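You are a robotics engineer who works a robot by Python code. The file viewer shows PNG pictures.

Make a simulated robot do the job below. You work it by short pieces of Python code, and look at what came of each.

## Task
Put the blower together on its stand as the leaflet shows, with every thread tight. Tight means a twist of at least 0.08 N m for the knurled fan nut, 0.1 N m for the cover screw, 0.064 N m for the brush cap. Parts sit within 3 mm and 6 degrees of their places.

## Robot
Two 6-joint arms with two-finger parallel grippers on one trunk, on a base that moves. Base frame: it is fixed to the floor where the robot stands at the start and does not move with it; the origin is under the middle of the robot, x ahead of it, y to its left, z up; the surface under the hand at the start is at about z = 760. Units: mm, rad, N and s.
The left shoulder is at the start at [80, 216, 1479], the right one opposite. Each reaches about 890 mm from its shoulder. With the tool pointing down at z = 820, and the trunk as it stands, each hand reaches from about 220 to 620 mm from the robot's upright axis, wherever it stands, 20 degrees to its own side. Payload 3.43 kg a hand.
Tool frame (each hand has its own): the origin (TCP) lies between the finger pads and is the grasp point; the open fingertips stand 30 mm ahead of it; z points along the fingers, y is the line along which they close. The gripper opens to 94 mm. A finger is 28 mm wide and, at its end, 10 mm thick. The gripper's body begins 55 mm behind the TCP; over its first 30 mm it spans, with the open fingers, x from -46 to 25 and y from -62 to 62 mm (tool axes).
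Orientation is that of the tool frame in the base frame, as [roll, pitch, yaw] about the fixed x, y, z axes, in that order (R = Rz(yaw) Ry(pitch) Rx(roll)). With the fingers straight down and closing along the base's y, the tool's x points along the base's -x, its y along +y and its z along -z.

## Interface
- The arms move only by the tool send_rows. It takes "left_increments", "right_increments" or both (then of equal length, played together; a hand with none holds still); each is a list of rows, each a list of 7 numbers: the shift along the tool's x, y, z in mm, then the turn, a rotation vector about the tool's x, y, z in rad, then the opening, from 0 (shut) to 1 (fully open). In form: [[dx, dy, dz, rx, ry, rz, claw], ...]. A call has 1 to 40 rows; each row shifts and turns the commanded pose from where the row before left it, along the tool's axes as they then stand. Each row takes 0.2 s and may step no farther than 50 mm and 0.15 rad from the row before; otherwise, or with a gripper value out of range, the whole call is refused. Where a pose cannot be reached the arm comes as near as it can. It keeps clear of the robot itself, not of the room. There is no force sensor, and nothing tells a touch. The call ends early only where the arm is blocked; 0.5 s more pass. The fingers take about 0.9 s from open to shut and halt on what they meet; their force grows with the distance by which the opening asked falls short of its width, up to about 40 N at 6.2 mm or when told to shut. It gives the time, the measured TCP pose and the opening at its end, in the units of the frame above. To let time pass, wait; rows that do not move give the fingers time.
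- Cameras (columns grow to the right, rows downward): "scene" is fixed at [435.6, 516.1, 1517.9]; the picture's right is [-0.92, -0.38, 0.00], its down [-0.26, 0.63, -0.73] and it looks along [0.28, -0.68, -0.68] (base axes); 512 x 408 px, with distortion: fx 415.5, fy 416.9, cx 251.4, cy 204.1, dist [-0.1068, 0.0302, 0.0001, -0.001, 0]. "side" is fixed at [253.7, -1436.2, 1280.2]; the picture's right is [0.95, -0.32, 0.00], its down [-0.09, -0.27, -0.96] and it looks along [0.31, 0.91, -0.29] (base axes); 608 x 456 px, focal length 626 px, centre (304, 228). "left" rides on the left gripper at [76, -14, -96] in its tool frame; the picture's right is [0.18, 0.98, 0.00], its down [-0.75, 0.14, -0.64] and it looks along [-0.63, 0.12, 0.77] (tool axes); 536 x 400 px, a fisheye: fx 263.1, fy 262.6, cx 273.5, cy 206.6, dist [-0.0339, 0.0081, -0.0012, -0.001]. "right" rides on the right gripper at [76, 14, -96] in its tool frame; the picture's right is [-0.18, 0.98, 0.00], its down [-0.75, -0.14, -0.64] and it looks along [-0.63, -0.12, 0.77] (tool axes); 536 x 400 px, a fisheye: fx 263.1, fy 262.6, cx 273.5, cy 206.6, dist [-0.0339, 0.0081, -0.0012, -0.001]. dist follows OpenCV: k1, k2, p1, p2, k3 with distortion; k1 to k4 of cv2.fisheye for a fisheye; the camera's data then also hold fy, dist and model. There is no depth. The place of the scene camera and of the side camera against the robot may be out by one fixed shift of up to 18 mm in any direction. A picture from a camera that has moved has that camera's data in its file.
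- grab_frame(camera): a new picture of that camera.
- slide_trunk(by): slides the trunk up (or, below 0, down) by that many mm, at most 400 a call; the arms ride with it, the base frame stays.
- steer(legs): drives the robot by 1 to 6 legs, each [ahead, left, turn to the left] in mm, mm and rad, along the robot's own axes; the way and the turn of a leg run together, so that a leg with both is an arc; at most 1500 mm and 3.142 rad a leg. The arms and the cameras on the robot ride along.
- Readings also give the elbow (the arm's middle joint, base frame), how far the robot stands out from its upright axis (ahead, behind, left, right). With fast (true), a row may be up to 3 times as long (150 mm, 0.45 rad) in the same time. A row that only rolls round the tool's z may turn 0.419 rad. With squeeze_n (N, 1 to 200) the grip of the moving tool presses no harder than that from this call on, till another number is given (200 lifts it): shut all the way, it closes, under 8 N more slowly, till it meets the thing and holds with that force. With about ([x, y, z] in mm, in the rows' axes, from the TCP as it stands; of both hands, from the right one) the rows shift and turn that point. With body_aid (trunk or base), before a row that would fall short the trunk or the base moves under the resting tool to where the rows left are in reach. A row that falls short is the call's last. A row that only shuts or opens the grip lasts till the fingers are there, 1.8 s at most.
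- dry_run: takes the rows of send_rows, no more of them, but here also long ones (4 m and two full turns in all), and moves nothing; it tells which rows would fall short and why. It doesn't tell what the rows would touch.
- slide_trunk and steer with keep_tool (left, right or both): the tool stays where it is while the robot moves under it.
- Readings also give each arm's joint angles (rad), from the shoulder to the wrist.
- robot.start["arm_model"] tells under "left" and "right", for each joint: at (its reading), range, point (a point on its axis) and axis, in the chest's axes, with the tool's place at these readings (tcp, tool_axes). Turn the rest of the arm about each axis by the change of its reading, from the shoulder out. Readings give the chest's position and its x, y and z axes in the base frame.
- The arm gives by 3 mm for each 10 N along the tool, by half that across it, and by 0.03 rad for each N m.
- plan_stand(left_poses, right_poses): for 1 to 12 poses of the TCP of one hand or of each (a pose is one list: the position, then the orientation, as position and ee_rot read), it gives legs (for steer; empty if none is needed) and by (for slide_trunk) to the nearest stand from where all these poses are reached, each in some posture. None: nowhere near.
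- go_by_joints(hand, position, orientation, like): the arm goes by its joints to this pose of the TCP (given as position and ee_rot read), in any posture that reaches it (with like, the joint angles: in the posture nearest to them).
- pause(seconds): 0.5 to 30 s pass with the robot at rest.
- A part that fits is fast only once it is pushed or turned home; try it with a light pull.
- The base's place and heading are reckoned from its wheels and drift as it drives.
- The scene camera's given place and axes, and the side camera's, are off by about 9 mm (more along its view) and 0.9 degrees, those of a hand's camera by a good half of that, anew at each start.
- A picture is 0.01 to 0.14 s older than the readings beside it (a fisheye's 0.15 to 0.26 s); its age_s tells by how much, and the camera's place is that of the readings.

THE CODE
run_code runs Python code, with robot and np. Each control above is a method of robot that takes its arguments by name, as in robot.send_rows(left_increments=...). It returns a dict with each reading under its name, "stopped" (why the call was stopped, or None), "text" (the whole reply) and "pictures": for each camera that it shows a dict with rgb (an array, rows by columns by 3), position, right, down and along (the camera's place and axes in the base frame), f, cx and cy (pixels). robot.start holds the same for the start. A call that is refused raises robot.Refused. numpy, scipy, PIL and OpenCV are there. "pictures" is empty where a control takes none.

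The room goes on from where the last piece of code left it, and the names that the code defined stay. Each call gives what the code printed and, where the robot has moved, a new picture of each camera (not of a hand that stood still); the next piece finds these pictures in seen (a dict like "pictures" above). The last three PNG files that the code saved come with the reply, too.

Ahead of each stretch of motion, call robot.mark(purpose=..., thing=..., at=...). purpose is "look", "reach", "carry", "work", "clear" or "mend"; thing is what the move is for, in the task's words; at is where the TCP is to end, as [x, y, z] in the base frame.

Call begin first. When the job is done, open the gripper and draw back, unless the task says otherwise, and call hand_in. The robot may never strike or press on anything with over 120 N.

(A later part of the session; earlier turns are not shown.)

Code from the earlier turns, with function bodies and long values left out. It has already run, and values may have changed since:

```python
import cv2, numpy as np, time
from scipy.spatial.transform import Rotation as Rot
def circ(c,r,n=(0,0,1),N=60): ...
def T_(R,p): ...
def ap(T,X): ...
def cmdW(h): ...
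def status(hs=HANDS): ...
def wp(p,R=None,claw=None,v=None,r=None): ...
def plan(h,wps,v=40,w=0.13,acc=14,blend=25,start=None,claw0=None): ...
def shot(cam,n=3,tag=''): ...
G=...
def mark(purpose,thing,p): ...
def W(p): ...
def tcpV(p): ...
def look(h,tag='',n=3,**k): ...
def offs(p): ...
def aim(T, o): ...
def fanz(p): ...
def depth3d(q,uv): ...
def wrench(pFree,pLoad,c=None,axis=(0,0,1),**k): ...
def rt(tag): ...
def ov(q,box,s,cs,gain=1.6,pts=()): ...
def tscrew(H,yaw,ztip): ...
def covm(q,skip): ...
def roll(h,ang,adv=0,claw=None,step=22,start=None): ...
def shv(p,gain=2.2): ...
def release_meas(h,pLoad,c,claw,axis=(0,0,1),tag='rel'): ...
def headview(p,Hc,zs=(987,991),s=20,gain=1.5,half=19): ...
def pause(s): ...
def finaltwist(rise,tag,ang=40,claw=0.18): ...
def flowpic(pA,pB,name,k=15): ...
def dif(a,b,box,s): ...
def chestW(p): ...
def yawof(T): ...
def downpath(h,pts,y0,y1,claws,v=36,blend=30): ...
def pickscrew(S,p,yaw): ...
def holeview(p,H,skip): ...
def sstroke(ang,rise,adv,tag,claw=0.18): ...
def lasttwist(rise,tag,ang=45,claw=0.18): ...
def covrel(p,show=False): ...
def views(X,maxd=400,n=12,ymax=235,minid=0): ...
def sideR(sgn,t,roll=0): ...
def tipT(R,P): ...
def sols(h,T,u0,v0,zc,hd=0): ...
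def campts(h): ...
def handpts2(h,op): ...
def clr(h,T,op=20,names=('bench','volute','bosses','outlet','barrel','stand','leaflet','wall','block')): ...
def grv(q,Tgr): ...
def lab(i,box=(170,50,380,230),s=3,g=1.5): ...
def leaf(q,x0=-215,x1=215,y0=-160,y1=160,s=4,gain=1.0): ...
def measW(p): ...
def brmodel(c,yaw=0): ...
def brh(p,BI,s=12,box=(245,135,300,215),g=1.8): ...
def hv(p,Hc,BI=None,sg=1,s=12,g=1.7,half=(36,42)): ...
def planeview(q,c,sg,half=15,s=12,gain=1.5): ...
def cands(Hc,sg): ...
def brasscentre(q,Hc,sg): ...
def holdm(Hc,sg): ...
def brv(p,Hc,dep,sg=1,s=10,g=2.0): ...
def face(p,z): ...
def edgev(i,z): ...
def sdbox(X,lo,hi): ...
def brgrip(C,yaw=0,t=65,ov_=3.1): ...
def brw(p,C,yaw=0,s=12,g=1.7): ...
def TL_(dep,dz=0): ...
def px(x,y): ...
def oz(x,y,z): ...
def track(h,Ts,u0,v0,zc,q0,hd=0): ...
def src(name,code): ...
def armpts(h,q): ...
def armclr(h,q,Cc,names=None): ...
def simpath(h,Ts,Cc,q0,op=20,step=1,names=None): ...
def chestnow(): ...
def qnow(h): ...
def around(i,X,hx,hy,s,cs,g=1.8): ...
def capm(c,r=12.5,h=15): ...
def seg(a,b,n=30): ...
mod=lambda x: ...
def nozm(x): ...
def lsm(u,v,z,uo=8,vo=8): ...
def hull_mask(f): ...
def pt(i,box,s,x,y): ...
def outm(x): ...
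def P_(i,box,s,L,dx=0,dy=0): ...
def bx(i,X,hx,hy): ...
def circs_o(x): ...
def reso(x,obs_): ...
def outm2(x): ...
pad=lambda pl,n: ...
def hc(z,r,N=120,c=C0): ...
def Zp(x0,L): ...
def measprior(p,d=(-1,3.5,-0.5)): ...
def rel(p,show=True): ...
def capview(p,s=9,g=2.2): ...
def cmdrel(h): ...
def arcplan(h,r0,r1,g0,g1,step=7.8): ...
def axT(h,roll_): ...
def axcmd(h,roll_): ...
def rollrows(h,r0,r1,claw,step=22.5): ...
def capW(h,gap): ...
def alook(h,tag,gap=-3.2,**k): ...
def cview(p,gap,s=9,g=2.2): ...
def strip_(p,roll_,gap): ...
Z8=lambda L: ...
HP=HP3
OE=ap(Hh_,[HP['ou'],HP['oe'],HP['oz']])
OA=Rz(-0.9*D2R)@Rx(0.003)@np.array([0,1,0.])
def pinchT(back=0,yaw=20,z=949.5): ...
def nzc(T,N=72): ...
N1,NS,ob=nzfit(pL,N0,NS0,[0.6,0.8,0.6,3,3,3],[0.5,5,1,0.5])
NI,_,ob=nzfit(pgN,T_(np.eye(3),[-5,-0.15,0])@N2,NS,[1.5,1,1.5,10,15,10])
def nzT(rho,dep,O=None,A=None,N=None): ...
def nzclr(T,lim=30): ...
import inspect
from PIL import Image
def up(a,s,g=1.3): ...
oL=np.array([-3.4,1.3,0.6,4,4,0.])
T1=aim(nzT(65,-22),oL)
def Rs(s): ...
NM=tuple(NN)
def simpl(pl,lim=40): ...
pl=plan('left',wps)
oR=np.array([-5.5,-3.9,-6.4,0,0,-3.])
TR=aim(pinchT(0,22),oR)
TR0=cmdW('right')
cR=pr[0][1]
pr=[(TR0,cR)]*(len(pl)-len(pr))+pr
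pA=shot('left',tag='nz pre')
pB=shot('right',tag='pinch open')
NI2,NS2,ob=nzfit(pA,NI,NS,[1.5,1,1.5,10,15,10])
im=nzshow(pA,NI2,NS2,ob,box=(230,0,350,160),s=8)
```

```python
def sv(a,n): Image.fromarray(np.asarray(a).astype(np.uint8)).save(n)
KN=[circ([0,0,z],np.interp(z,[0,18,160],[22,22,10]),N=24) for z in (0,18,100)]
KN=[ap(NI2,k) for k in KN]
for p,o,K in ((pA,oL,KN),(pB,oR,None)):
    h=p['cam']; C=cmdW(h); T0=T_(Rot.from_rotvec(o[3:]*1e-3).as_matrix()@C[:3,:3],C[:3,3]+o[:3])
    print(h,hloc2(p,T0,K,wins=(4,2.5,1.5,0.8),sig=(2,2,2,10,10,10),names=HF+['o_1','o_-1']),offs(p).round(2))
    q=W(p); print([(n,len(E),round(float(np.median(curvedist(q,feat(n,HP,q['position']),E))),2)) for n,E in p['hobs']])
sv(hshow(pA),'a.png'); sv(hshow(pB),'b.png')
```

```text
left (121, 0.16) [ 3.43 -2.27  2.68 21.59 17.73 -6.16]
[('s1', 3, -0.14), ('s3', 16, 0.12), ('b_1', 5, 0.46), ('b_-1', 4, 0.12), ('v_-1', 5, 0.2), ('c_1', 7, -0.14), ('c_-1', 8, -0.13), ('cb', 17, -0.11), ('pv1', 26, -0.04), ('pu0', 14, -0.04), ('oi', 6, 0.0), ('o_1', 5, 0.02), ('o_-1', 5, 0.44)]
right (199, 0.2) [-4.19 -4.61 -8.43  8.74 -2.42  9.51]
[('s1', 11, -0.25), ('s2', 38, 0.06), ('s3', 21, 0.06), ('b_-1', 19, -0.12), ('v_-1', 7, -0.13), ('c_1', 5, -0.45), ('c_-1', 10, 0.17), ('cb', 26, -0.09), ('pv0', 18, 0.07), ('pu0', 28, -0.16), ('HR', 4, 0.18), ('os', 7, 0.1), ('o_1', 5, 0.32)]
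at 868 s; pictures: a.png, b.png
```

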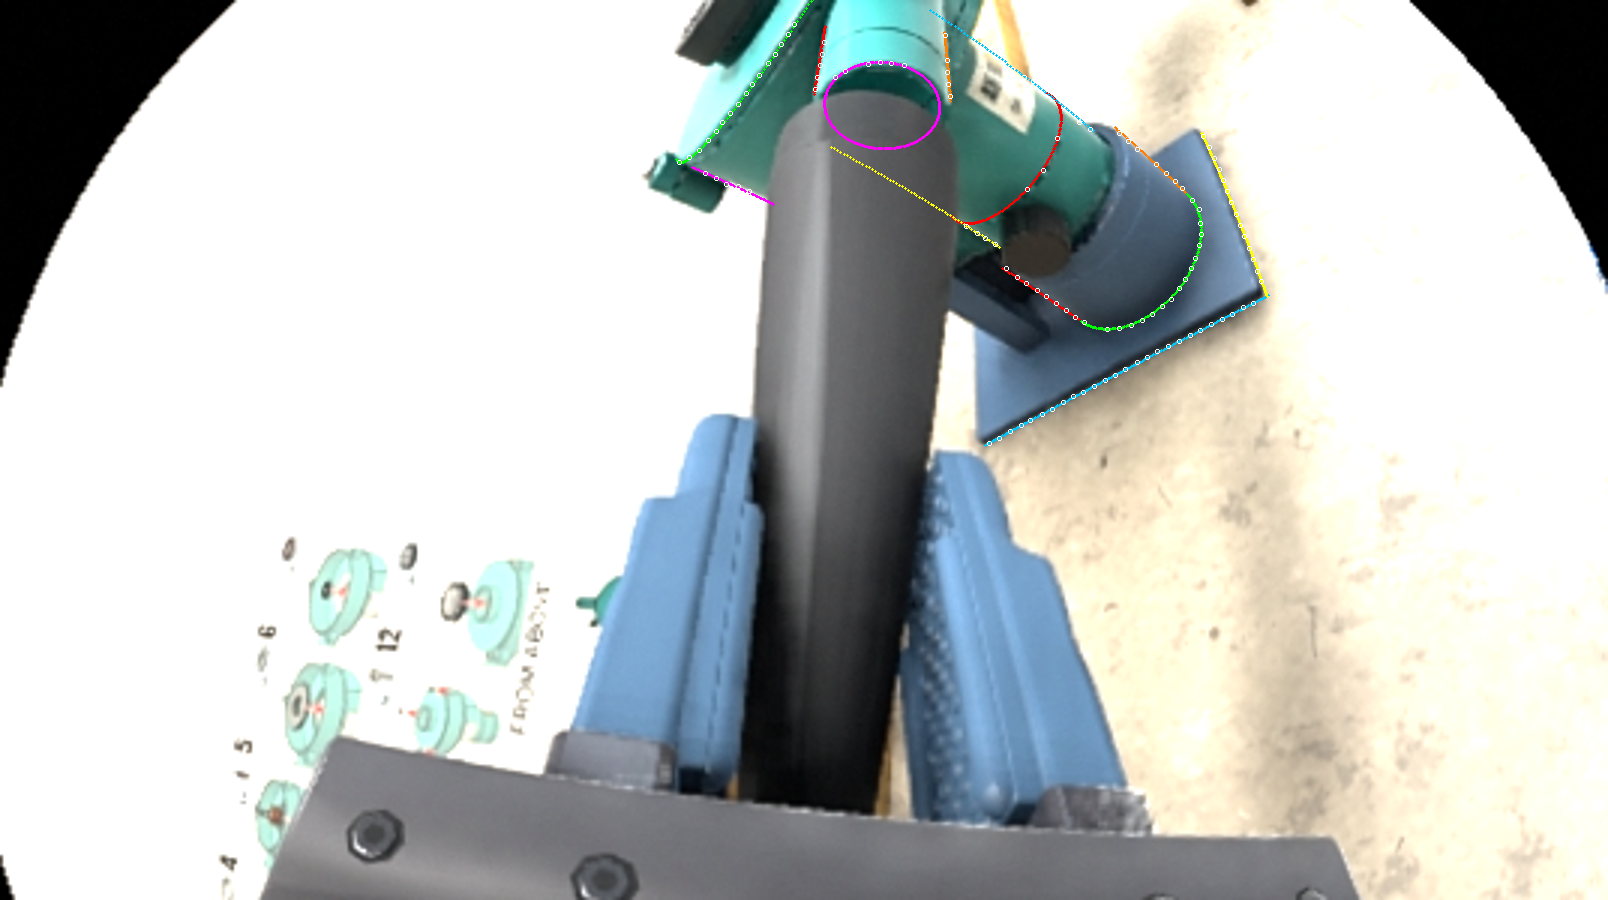

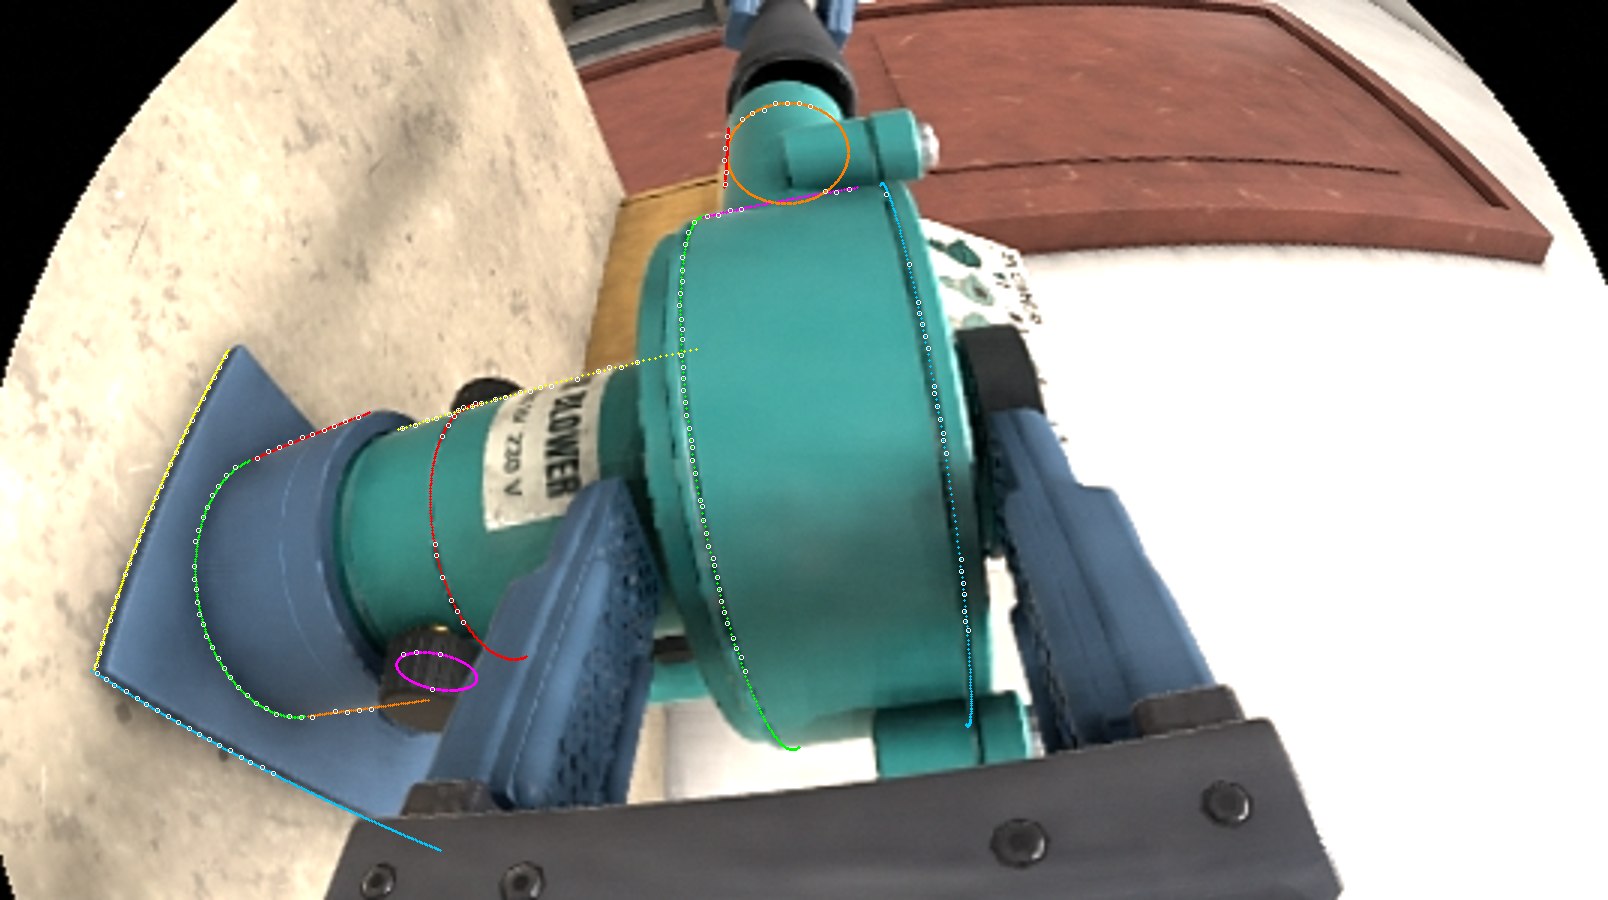

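```python
pA2=look('left',tag='nz pre tex'); 
print(offs(pA2).round(2))
pB2=look('right',tag='pinch tex'); print(offs(pB2).round(2))
def crop(p,box,s,g=1.6): 
    a=np.clip(p['f32'][box[1]:box[3],box[0]:box[2]]*g,0,255).astype(np.uint8); return np.array(Image.fromarray(a).resize((a.shape[1]*s,a.shape[0]*s),Image.BICUBIC))
sv(crop(pA,(230,0,350,80),12),'a.png'); sv(crop(pB,(215,0,335,80),12,2.2),'b.png'); sv(crop(pB,(190,60,370,260),6),'c.png')
```

```text
pic 521 left n 1 rms 0.43 sd [0.56 0.54 0.61] tcp [-48.34 244.49 958.97] vis-meas [ 0.2  0.6 -0.7  0.2 -0.3  0.6] vis-cmd [  1.3  -0.2   3.    8.5   3.5 -10.7]
[  1.27  -0.19   2.97   8.52   3.5  -10.74]
pic 522 right n 205 rms 0.11 sd [0.15 0.13 0.13] tcp [-43.99 -63.29 948.87] vis-meas [-0.9  4.8 -0.1  0.4  1.4 -2.2] vis-cmd [-5.3 -3.4 -7.   3.4 -2.8 -2.1]
[-5.25 -3.38 -7.03  3.41 -2.81 -2.12]
at 868 s; pictures: a.png, b.png, c.png
```

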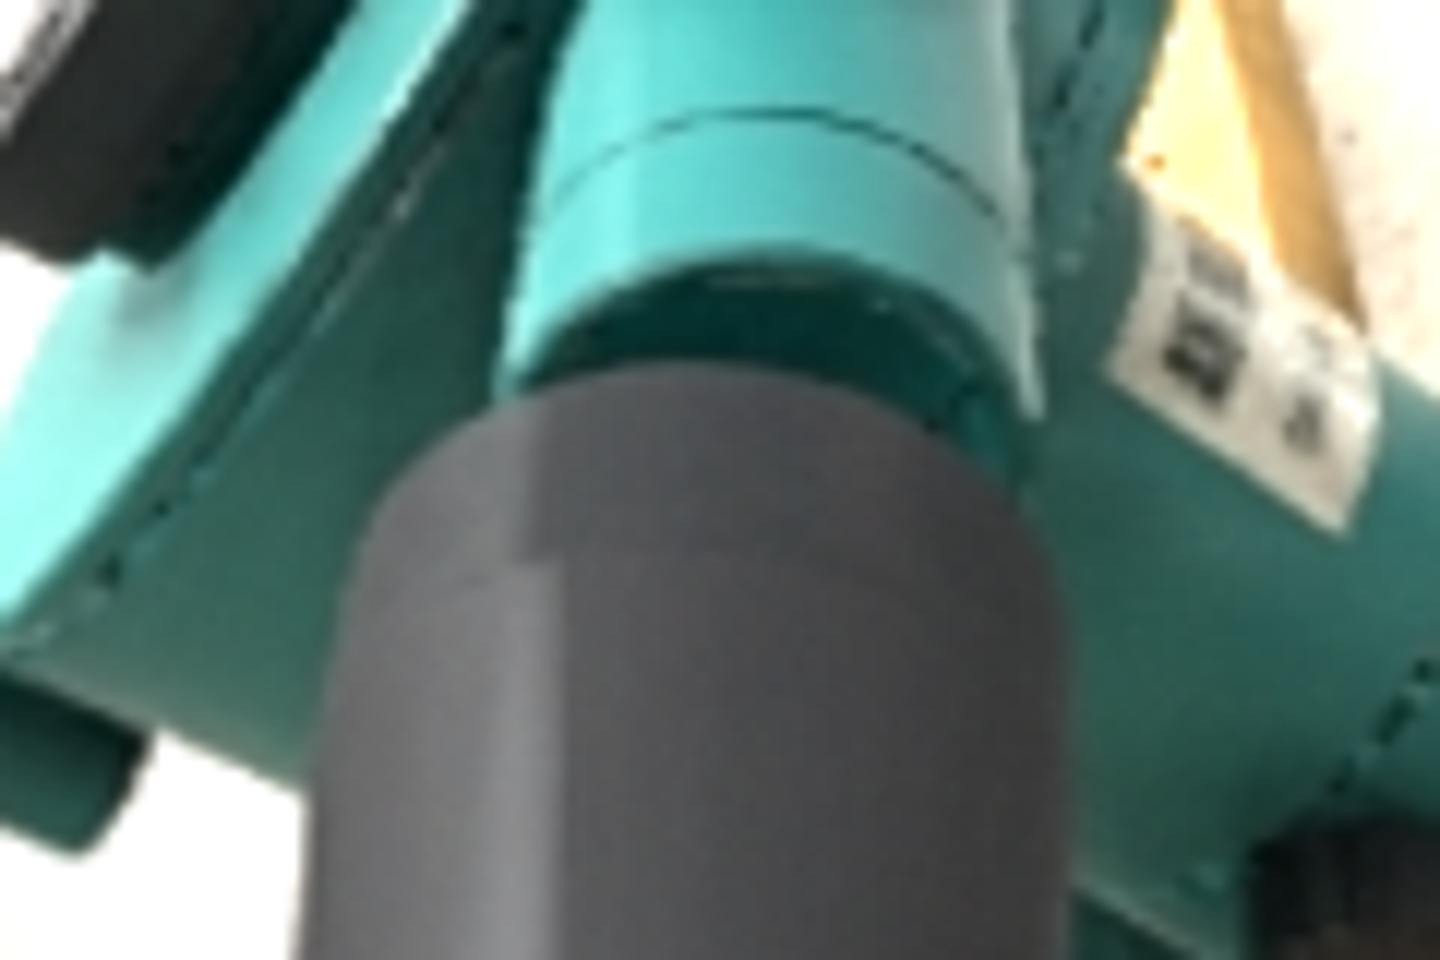

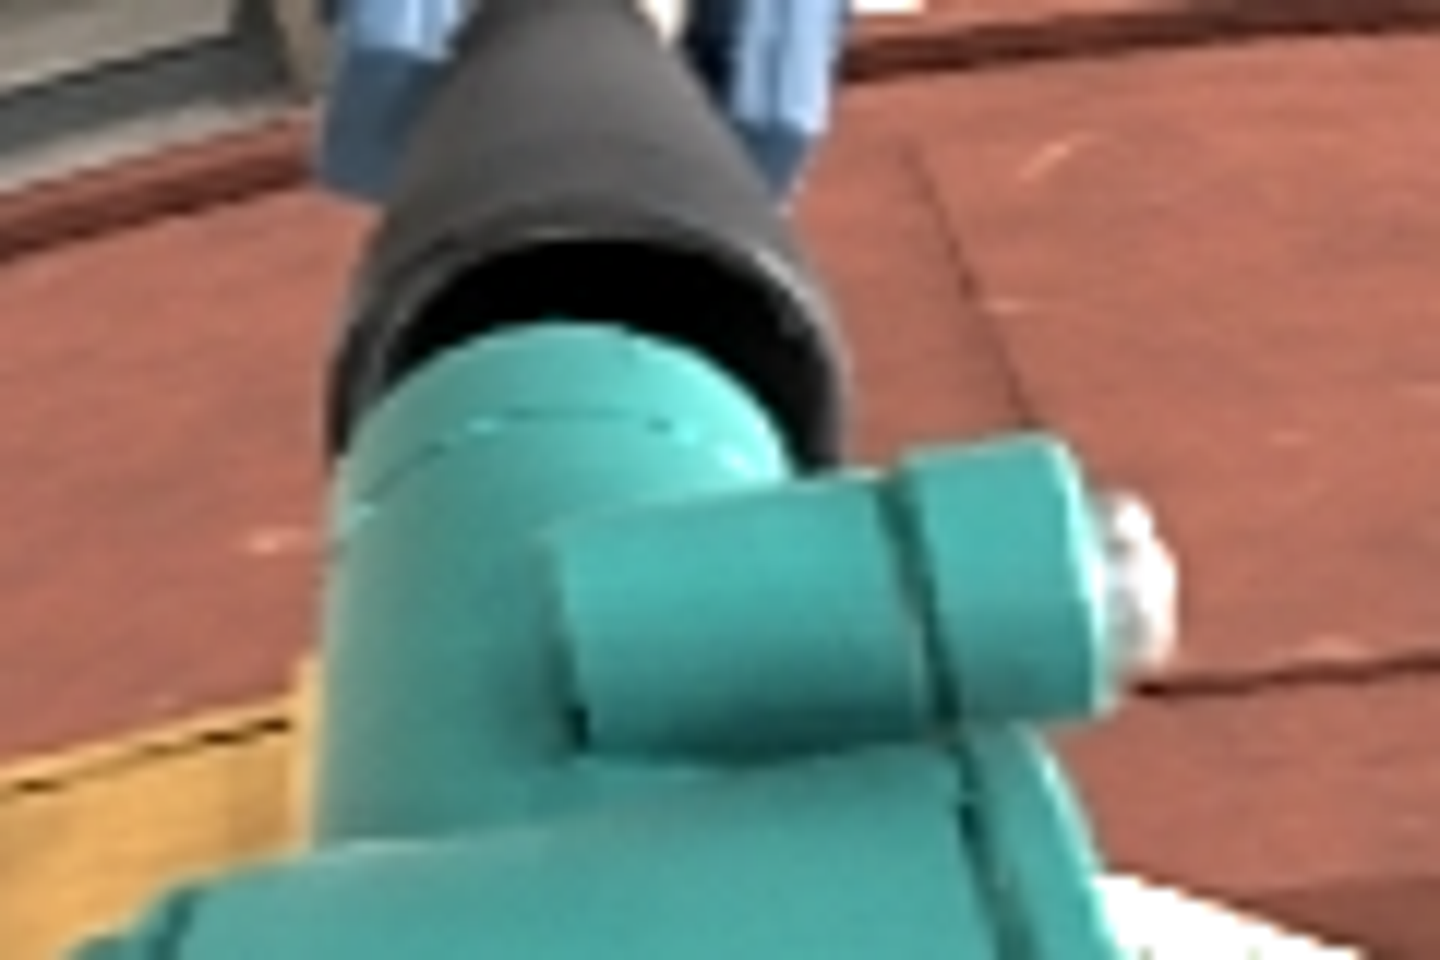

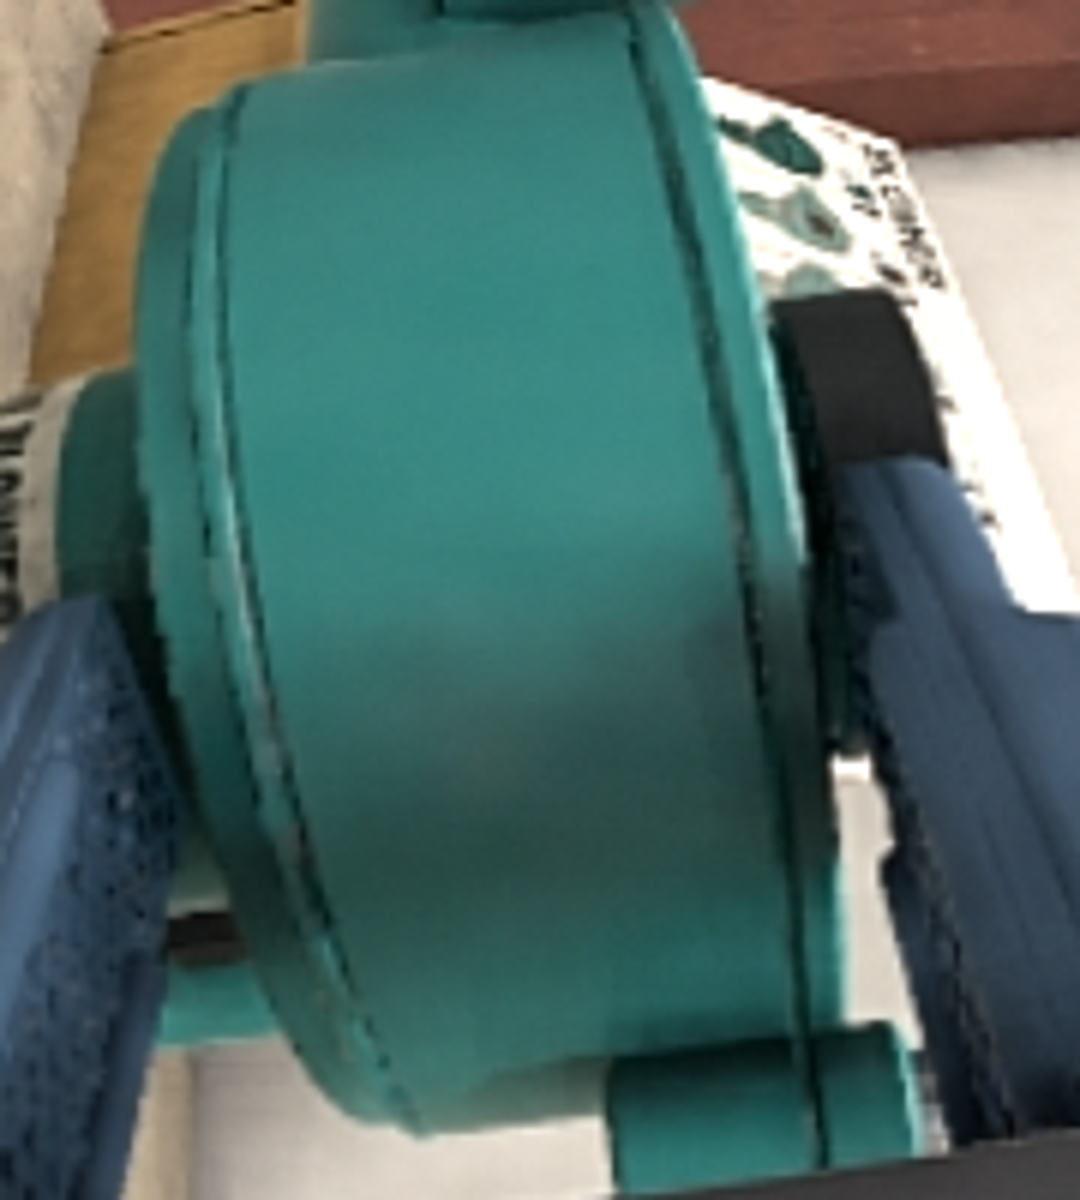

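```python
def fromoff(h,o,p=None):
    C=cmdW(h) if p is None else G['TWO'][p['stand']]@p['cmd'][h]; o=np.array(o,float); return T_(Rot.from_rotvec(o[3:]*1e-3).as_matrix()@C[:3,:3],C[:3,3]+o[:3])
print(hloc2(pA,fromoff('left',[1.3,-0.2,3,8.5,3.5,-10.7]),KN,wins=(4,2.5,1.5,0.8),sig=(2,2,2,4,4,4),names=['s1','b_1','b_-1','c_1','c_-1','cb','pv1','pu0','v_-1']),offs(pA).round(2))
q=W(pA); TN=tcpV(pA)@NI2; print('mouth',TN[:3,3].round(2),'axis',TN[:3,2].round(4),'rel',(TN[:3,3]-OE).round(2))
def ocirc(d,r,O=None,A=None,N=120):
    O=OE if O is None else O; A=OA if A is None else A
    x=np.cross(A,[0,0,1.]); x/=np.linalg.norm(x); y=np.cross(x,A); a=np.linspace(0,2*np.pi,N); return O-A*d+r*(np.cos(a)[:,None]*x+np.sin(a)[:,None]*y)
def ncirc(T,z,r,N=120): 
    a=np.linspace(0,2*np.pi,N); return ap(T,np.c_[r*np.cos(a),r*np.sin(a),0*a+z])
cs=[ocirc(19.5,17.5),ocirc(1,17.5),ocirc(0,14.6),ncirc(TN,0,22),ncirc(TN,0,18)]
sv(dots(q,(230,0,350,80),12,cs+[feat('s3',HP,q['position']),feat('s2',HP,q['position'])],[],1.6),'a.png')
q=W(pB2); sv(dots(q,(215,0,335,80),12,cs+[feat('s3',HP,q['position']),feat('s2',HP,q['position'])],[],2.0),'b.png')
```

```text
(104, 0.19) [-2.69  2.03  5.02 15.7   4.04  2.05]
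mouth [-42.86 127.47 953.91] axis [0.01 1.   0.02] rel [ 1.17 22.62  3.06]
at 868 s; pictures: a.png, b.png
```

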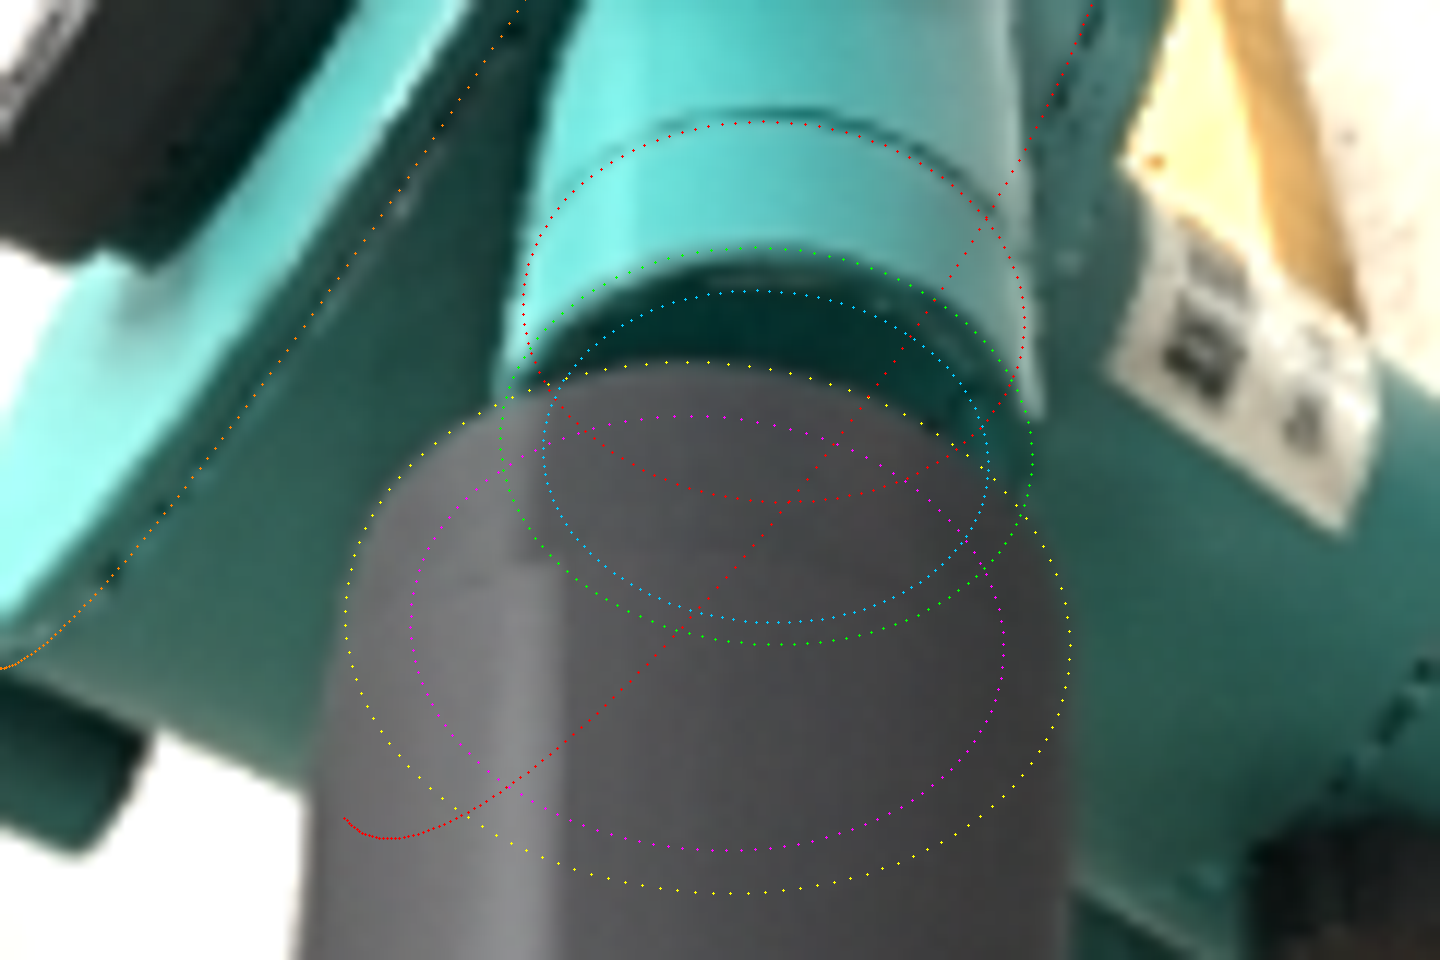

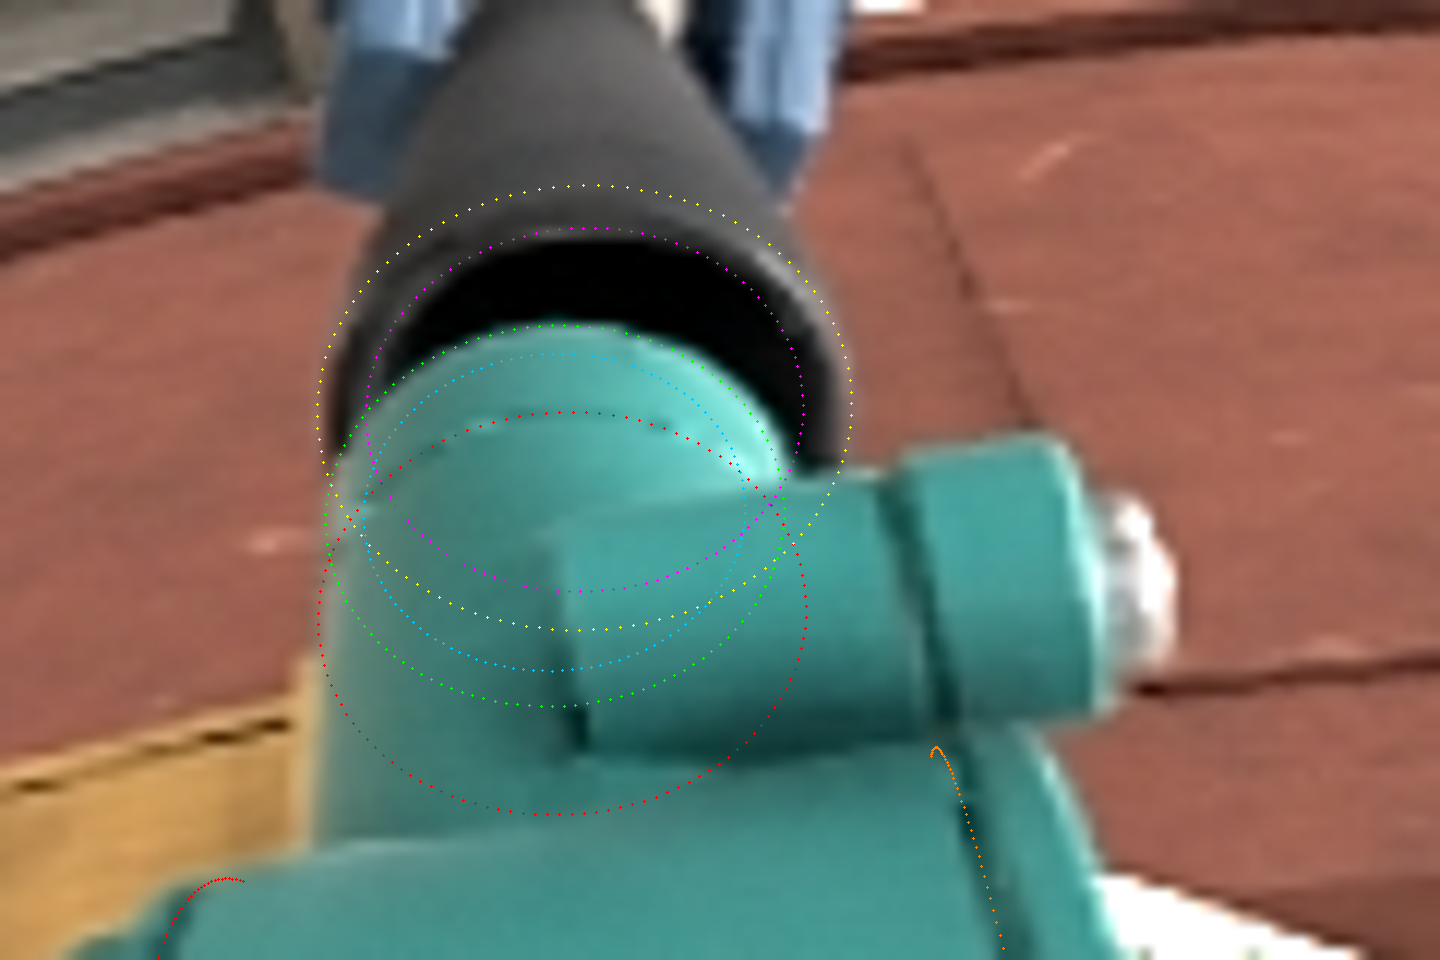

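```python
src('joint','''
def arc(c,A,r,cam,side=1,half=1.25,N=90):
    d=cam-c; d=d-A*(d@A); d/=np.linalg.norm(d); e=np.cross(A,d); a=np.linspace(-half,half,N); return c+r*(side*np.cos(a)[:,None]*d+np.sin(a)[:,None]*e)
def sil(c,A,r,cam,sd,z0,z1,N=40):
    d=cam-c; d=d-A*(d@A); D=np.linalg.norm(d); d/=D; e=np.cross(A,d); a=sd*np.arccos(r/D); return c+r*(np.cos(a)*d+np.sin(a)*e)+np.linspace(z0,z1,N)[:,None]*A
def jfeat(n,O,A,TN,g,cam):
    if n=='seam': return arc(O-A*19.5,A,17.5,cam,half=1.1)
    if n=='endL': return arc(O-A*g[1],A,17.5,cam,half=1.1)
    if n=='endR': return arc(O-A*g[2],A,17.5,cam,half=1.1)
    if n[:2]=='so': return sil(O,A,17.5,cam,int(n[2:]),-38,-2)
    if n=='in': return arc(TN[:3,3],TN[:3,2],g[0],cam,half=1.3)
    return nzfeat(n,TN,NS,cam)
def jdet(q,f,n,X,win,cut=None):
    uv=np.array(proj(q,X)); d=np.gradient(uv,axis=0); d/=np.linalg.norm(d,axis=1)[:,None]+1e-9
    s=np.r_[0,np.cumsum(np.linalg.norm(np.diff(uv,axis=0),axis=1))]; k=np.unique(np.searchsorted(s,np.arange(0.5,s[-1]-0.5,1.5)))
    k=k[(uv[k,1]>4)]
    if cut is not None: k=k[cut(uv[k])]
    if len(k)<3: return np.zeros((0,2))
    nn=np.c_[d[k,1],-d[k,0]]
    E,ok=darkline(f,uv[k],nn,win) if n=='seam' else coledge(f,uv[k],nn,win,2)
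    return E[ok]
def inpoly(q,P,pad=2):
    uv=np.array(proj(q,P)); H=ConvexHull(uv).equations; return lambda u:(u@H[:,:2].T+H[:,2]).max(1)<pad
def joint(pL,pR,N,g0=(17.7,0.3,1.0),O0=None,dN0=(0,0,0),wins=(2,1.3,1),fL=('seam','endL','so1','so-1'),fR=('seam','endR','in','c1','c-1','y1','y-1'),gs=(0.4,0.5,0.5),show=True):
    O0=OE if O0 is None else O0; TL=tcpV(pL); TR=tcpV(pR)
    sg=np.r_[1,1,1, 2,2,2,5,5,5, 1.5,1.5,1.5, gs]; x=np.zeros(15); x[3:6]=dN0; x0=x.copy()
    def un(x):
        T=T_(Rot.from_rotvec(x[6:9]*1e-3).as_matrix()@TL[:3,:3],TL[:3,3]+x[3:6]); T2=T_(TR[:3,:3],TR[:3,3]+x[9:12])
        return O0+x[:3],T@N,np.array(g0)+x[12:],withT(pL,T@G['HE']['left']),withT(pR,T2@G['HE']['right'])
    for win in wins:
        O,TN,g,qL,qR=un(x); ob=[]
        inN=inpoly(qL,np.vstack([ncirc(TN,0,22),ncirc(TN,18,22)])); inNR=inpoly(qR,np.vstack([ncirc(TN,0,22)]),1)
        inO=inpoly(qR,np.vstack([ocirc(0,17.5,O),ocirc(50,17.5,O)]),2); 
        B=ap(HT(HP),np.vstack([circ([-52.5,54,z],11,N=16) for z in (950,990)])); 
        for n in fL: ob.append((0,n,jdet(qL,pL['f32'],n,jfeat(n,O,OA,TN,g,qL['position']),win,lambda u:~inN(u))))
        for n in fR:
            cut=(lambda u:(~inO(u))&(u[:,1]>BOSSY[0])&((u[:,1]<BOSSY[1])|(u[:,0]<BOSSY[2]))) if n not in('seam','endR') else ((lambda u:~inNR(u)|(n=='endR')) if False else (lambda u:(u[:,1]<BOSSY[1])|(u[:,0]<BOSSY[2])))
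            ob.append((1,n,jdet(qR,pR['f32'],n,jfeat(n,O,OA,TN,g,qR['position']),win,cut)))
        ob=[o for o in ob if len(o[2])>=3]
        def res(y,det=False):
            O,TN,g,qL,qR=un(y); out=[]
            for c,n,E in ob:
                q=(qL,qR)[c]; r=curvedist(q,jfeat(n,O,OA,TN,g,q['position']),E); out.append(r/0.15*min(1,(10/len(E))**0.5))
                if det: print('LR'[c],n,len(E),'%.2f/%.2f'%(np.median(r),np.median(abs(r))),end=' | ')
            return np.concatenate(out+[(y-x0)/sg])
        s=least_squares(res,x,loss='soft_l1',x_scale=sg); x=s.x
    O,TN,g,qL,qR=un(x); d=TN[:3,3]-O; lat=d-OA*(d@OA)
    if show: res(x,True); print('\\nx',x.round(2),'g',g.round(2)); print('dep %.2f lateral'%(-(d@OA)),lat.round(2),'axis-OA (mrad)',((TN[:3,2]-OA)*1e3).round(1))
    ims=[dots(q,box,12,[jfeat(n,O,OA,TN,g,q['position']) for c,n,E in ob if c==k],[E for c,n,E in ob if c==k],1.8) for k,(q,box) in enumerate(((qL,(230,0,350,80)),(qR,(215,0,335,80))))]
    return dict(O=O,TN=TN,g=g,lat=lat,dep=-(d@OA),ims=ims,x=x)
''')
BOSSY=[17,37,255]
J=joint(pA,pB2,NI2); sv(J['ims'][0],'a.png'); sv(J['ims'][1],'b.png')
```

```text
L seam 30 0.02/0.09 | L endL 32 0.03/0.30 | L so1 12 -0.35/0.35 | L so-1 13 0.34/0.34 | R seam 19 -0.06/0.11 | R endR 27 0.02/0.05 | R in 25 -0.01/0.30 | R c1 3 0.38/0.38 | R c-1 5 0.35/0.35 | R y-1 4 -0.12/0.12 | 
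x [-0.33  0.05  0.04  1.45 -3.6   0.99 14.94 -2.03  3.31  0.04  1.07 -0.64  2.76 -0.31 -0.46] g [20.46 -0.01  0.54]
dep -19.18 lateral [ 3.06 -0.05  2.2 ] axis-OA (mrad) [-7.  -0.4 29.5]
at 868 s; pictures: a.png, b.png
```

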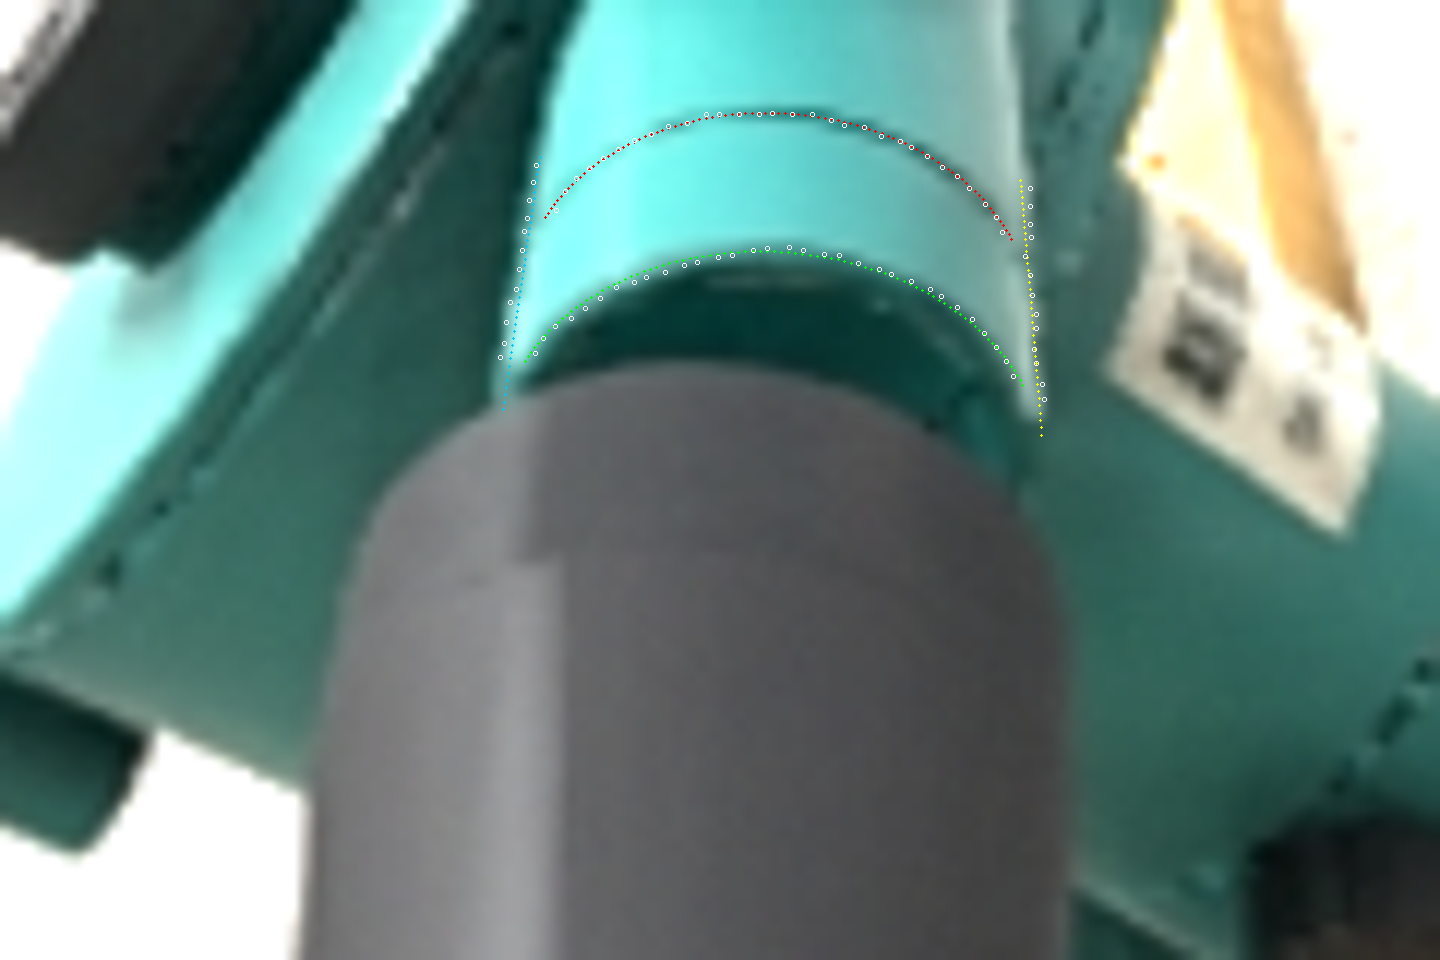

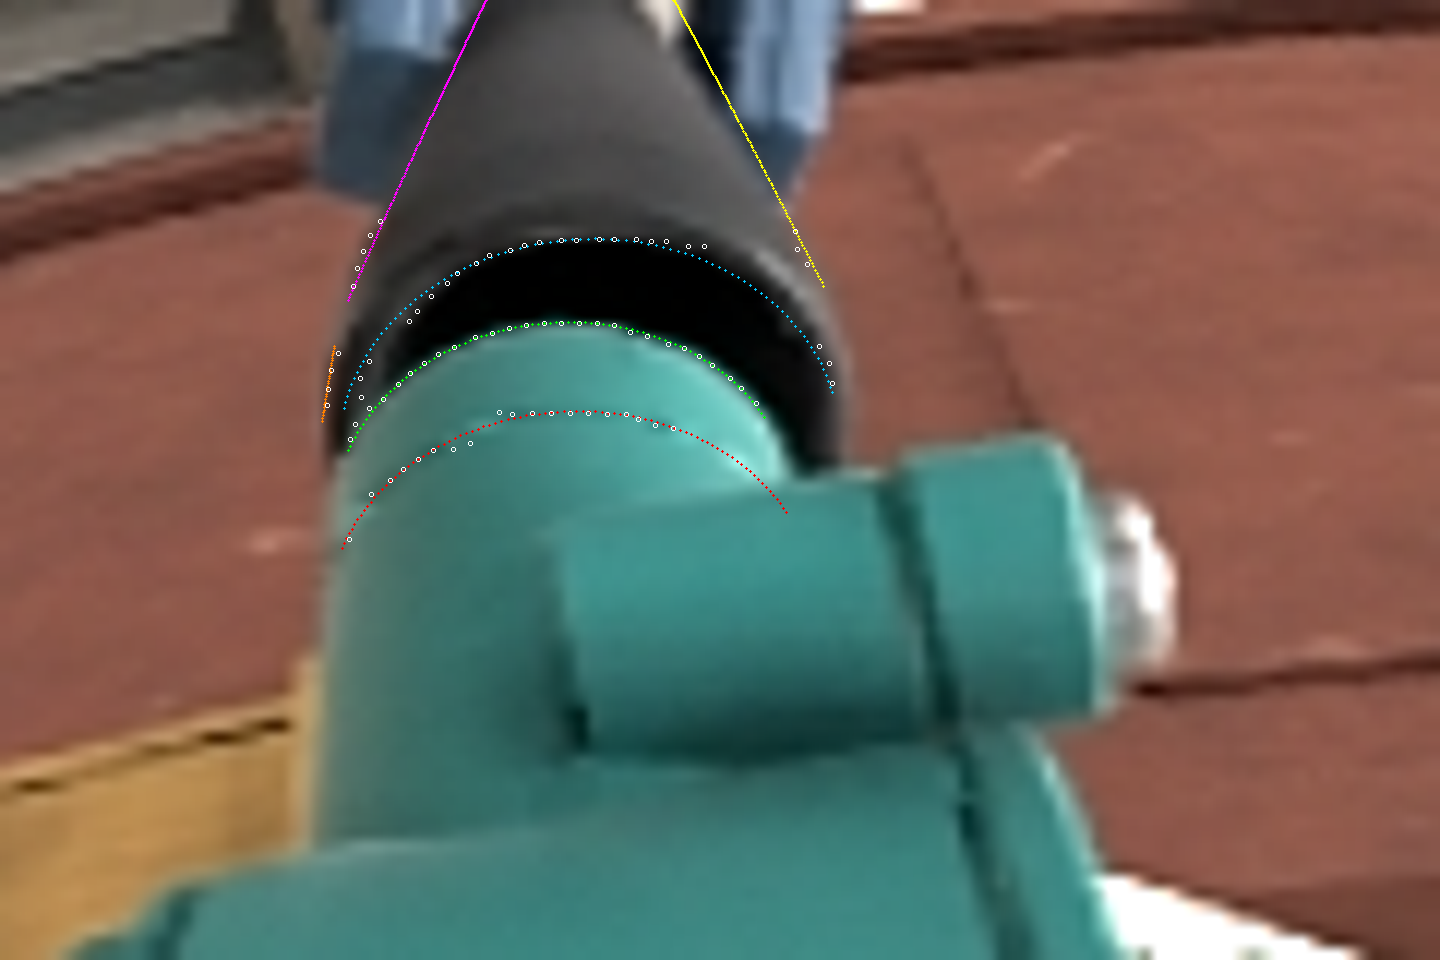

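```python
src('joint2','''
from scipy.ndimage import map_coordinates as _mc
def blackedge(f,uv,nn,cen,win):
    g=f.mean(2); t=np.linspace(-win-1.5,win+1.5,61); E=[]
    for u,n in zip(uv,nn):
        n=n*np.sign((u-cen)@n); P=u+t[:,None]*n; v=_mc(g,[P[:,1],P[:,0]],order=1); i=int(np.argmin(v[:35]))
        if v[i]>10: continue
        j=i+np.argmax(v[i:]>v[i]+8)
        if j==i: continue
        top=v[j:j+16].max(); th=v[i]+0.5*(min(top,45)-v[i]); j=i+np.argmax(v[i:]>th)
        if j>i: E.append(u+n*(t[j-1]+(th-v[j-1])/(v[j]-v[j-1])*(t[j]-t[j-1])))
    return np.array(E).reshape(-1,2)
def joint(pL,pR,N,g0=(17.8,0.3,1.0),O0=None,dN0=(0,0,0),wins=(2,1.3,1),fL=('seam','endL','so1','so-1'),fR=('seam','endR','in','c1','c-1','y1','y-1'),gs=(0.3,0.5,0.5),show=True):
    O0=OE if O0 is None else O0; TL=tcpV(pL); TR=tcpV(pR)
    sg=np.r_[1,1,1, 2,2,2,5,5,5, 1,1,1, gs, 0.5,0.15,0.3,6,8,6]; x=np.zeros(21); x[3:6]=dN0; x0=x.copy(); cN=ap(N,[0,0,20.])
    hob=[(n,E) for n,E in pL.get('hobs',[]) if n in('c_1','c_-1','cb','pv1','pu0','s1')]
    def un(x):
        T=T_(Rot.from_rotvec(x[6:9]*1e-3).as_matrix()@TL[:3,:3],TL[:3,3]+x[3:6]); T2=T_(TR[:3,:3],TR[:3,3]+x[9:12])
        R=Rot.from_rotvec(x[18:21]*1e-3).as_matrix(); N2=T_(R,cN+x[15:18]-R@cN)@N
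        return O0+x[:3],T@N2,np.array(g0)+x[12:15],withT(pL,T@G['HE']['left']),withT(pR,T2@G['HE']['right']),T,N2
    for win in wins:
        O,TN,g,qL,qR,T,N2=un(x); ob=[]
        inN=inpoly(qL,np.vstack([ncirc(TN,0,22),ncirc(TN,18,22)])); inO=inpoly(qR,np.vstack([ocirc(0,17.5,O),ocirc(50,17.5,O)]),2)
        for n in fL: ob.append((0,n,jdet(qL,pL['f32'],n,jfeat(n,O,OA,TN,g,qL['position']),win,lambda u:~inN(u))))
        ob+=[(0,n,E) for n,E in nzdetect(qL,pL['f32'],TN,NS,win,handmask(pL,pL['r']['left_grip_width']))]
        bos=lambda u:(u[:,1]<BOSSY[1])|(u[:,0]<BOSSY[2])
        for n in fR:
            X=jfeat(n,O,OA,TN,g,qR['position'])
            if n=='in':
                uv=np.array(proj(qR,X)); d=np.gradient(uv,axis=0); d/=np.linalg.norm(d,axis=1)[:,None]; k=np.where(~inO(uv)&bos(uv))[0][::3]
                ob.append((1,n,blackedge(pR['f32'],uv[k],np.c_[d[k,1],-d[k,0]],np.array(proj(qR,TN[None,:3,3]))[0],win))); continue
            ob.append((1,n,jdet(qR,pR['f32'],n,X,win,bos if n in('seam','endR') else (lambda u:(~inO(u))&(u[:,1]>BOSSY[0])&bos(u)))))
        ob=[o for o in ob if len(o[2])>=3]
        def res(y,det=False):
            O,TN,g,qL,qR,T,N2=un(y); out=[]
            for c,n,E in ob:
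                q=(qL,qR)[c]; r=curvedist(q,jfeat(n,O,OA,TN,g,q['position']),E); out.append(r/(0.4 if n[:2]=='so' or n=='endL' or (c==1 and n[0] in 'cy') else 0.15)*min(1,(10/len(E))**0.5))
                if det: print('LR'[c],n,len(E),'%.2f/%.2f'%(np.median(r),np.median(abs(r))),end=' | ')
            for n,E in hob: out.append(curvedist(qL,feat(n,HP,qL['position']),E)/0.25*min(1,(10/len(E))**0.5))
            return np.concatenate(out+[(y-x0)/sg])
        s=least_squares(res,x,loss='soft_l1',x_scale=sg,max_nfev=30); x=s.x
    O,TN,g,qL,qR,T,N2=un(x); d=TN[:3,3]-O; lat=d-OA*(d@OA)
    if show: res(x,True); print('\\nx',x.round(2),'g',g.round(2)); print('dep %.2f lateral'%(-(d@OA)),lat.round(2),'axis-OA (mrad)',((TN[:3,2]-OA)*1e3).round(1))
    ims=[dots(q,box,12,[jfeat(n,O,OA,TN,g,q['position']) for c,n,E in ob if c==k],[E for c,n,E in ob if c==k],1.8) for k,(q,box) in enumerate(((qL,(230,0,350,80)),(qR,(215,0,335,80))))]
    return dict(O=O,TN=TN,g=g,lat=lat,dep=-(d@OA),ims=ims,x=x,T=T,N=N2)
''')
J=joint(pA,pB2,NI2); sv(J['ims'][0],'a.png'); sv(J['ims'][1],'b.png')
```

```text
L seam 30 0.01/0.09 | L endL 32 -0.03/0.25 | L so1 11 -0.46/0.46 | L so-1 12 0.47/0.47 | L m 26 -0.02/0.12 | L y1 5 0.02/0.04 | L y-1 5 -0.14/0.14 | L c1 24 0.01/0.10 | L c-1 25 0.02/0.09 | R seam 19 0.01/0.11 | R endR 27 0.02/0.07 | R in 27 -0.02/0.24 | R c-1 5 0.12/0.12 | R y-1 4 0.07/0.13 | 
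x [-1.02 -3.32  0.5  -0.11 -4.93  2.91 20.2  -0.61  3.17  0.72  1.1  -0.34  0.9  -0.36 -0.3  -0.02 -0.02 -0.08  0.97  3.72 -0.59] g [18.7  -0.06  0.7 ]
dep -21.33 lateral [ 2.06 -0.04  3.09] axis-OA (mrad) [-3.9 -0.6 32.2]
at 868 s; pictures: a.png, b.png
```

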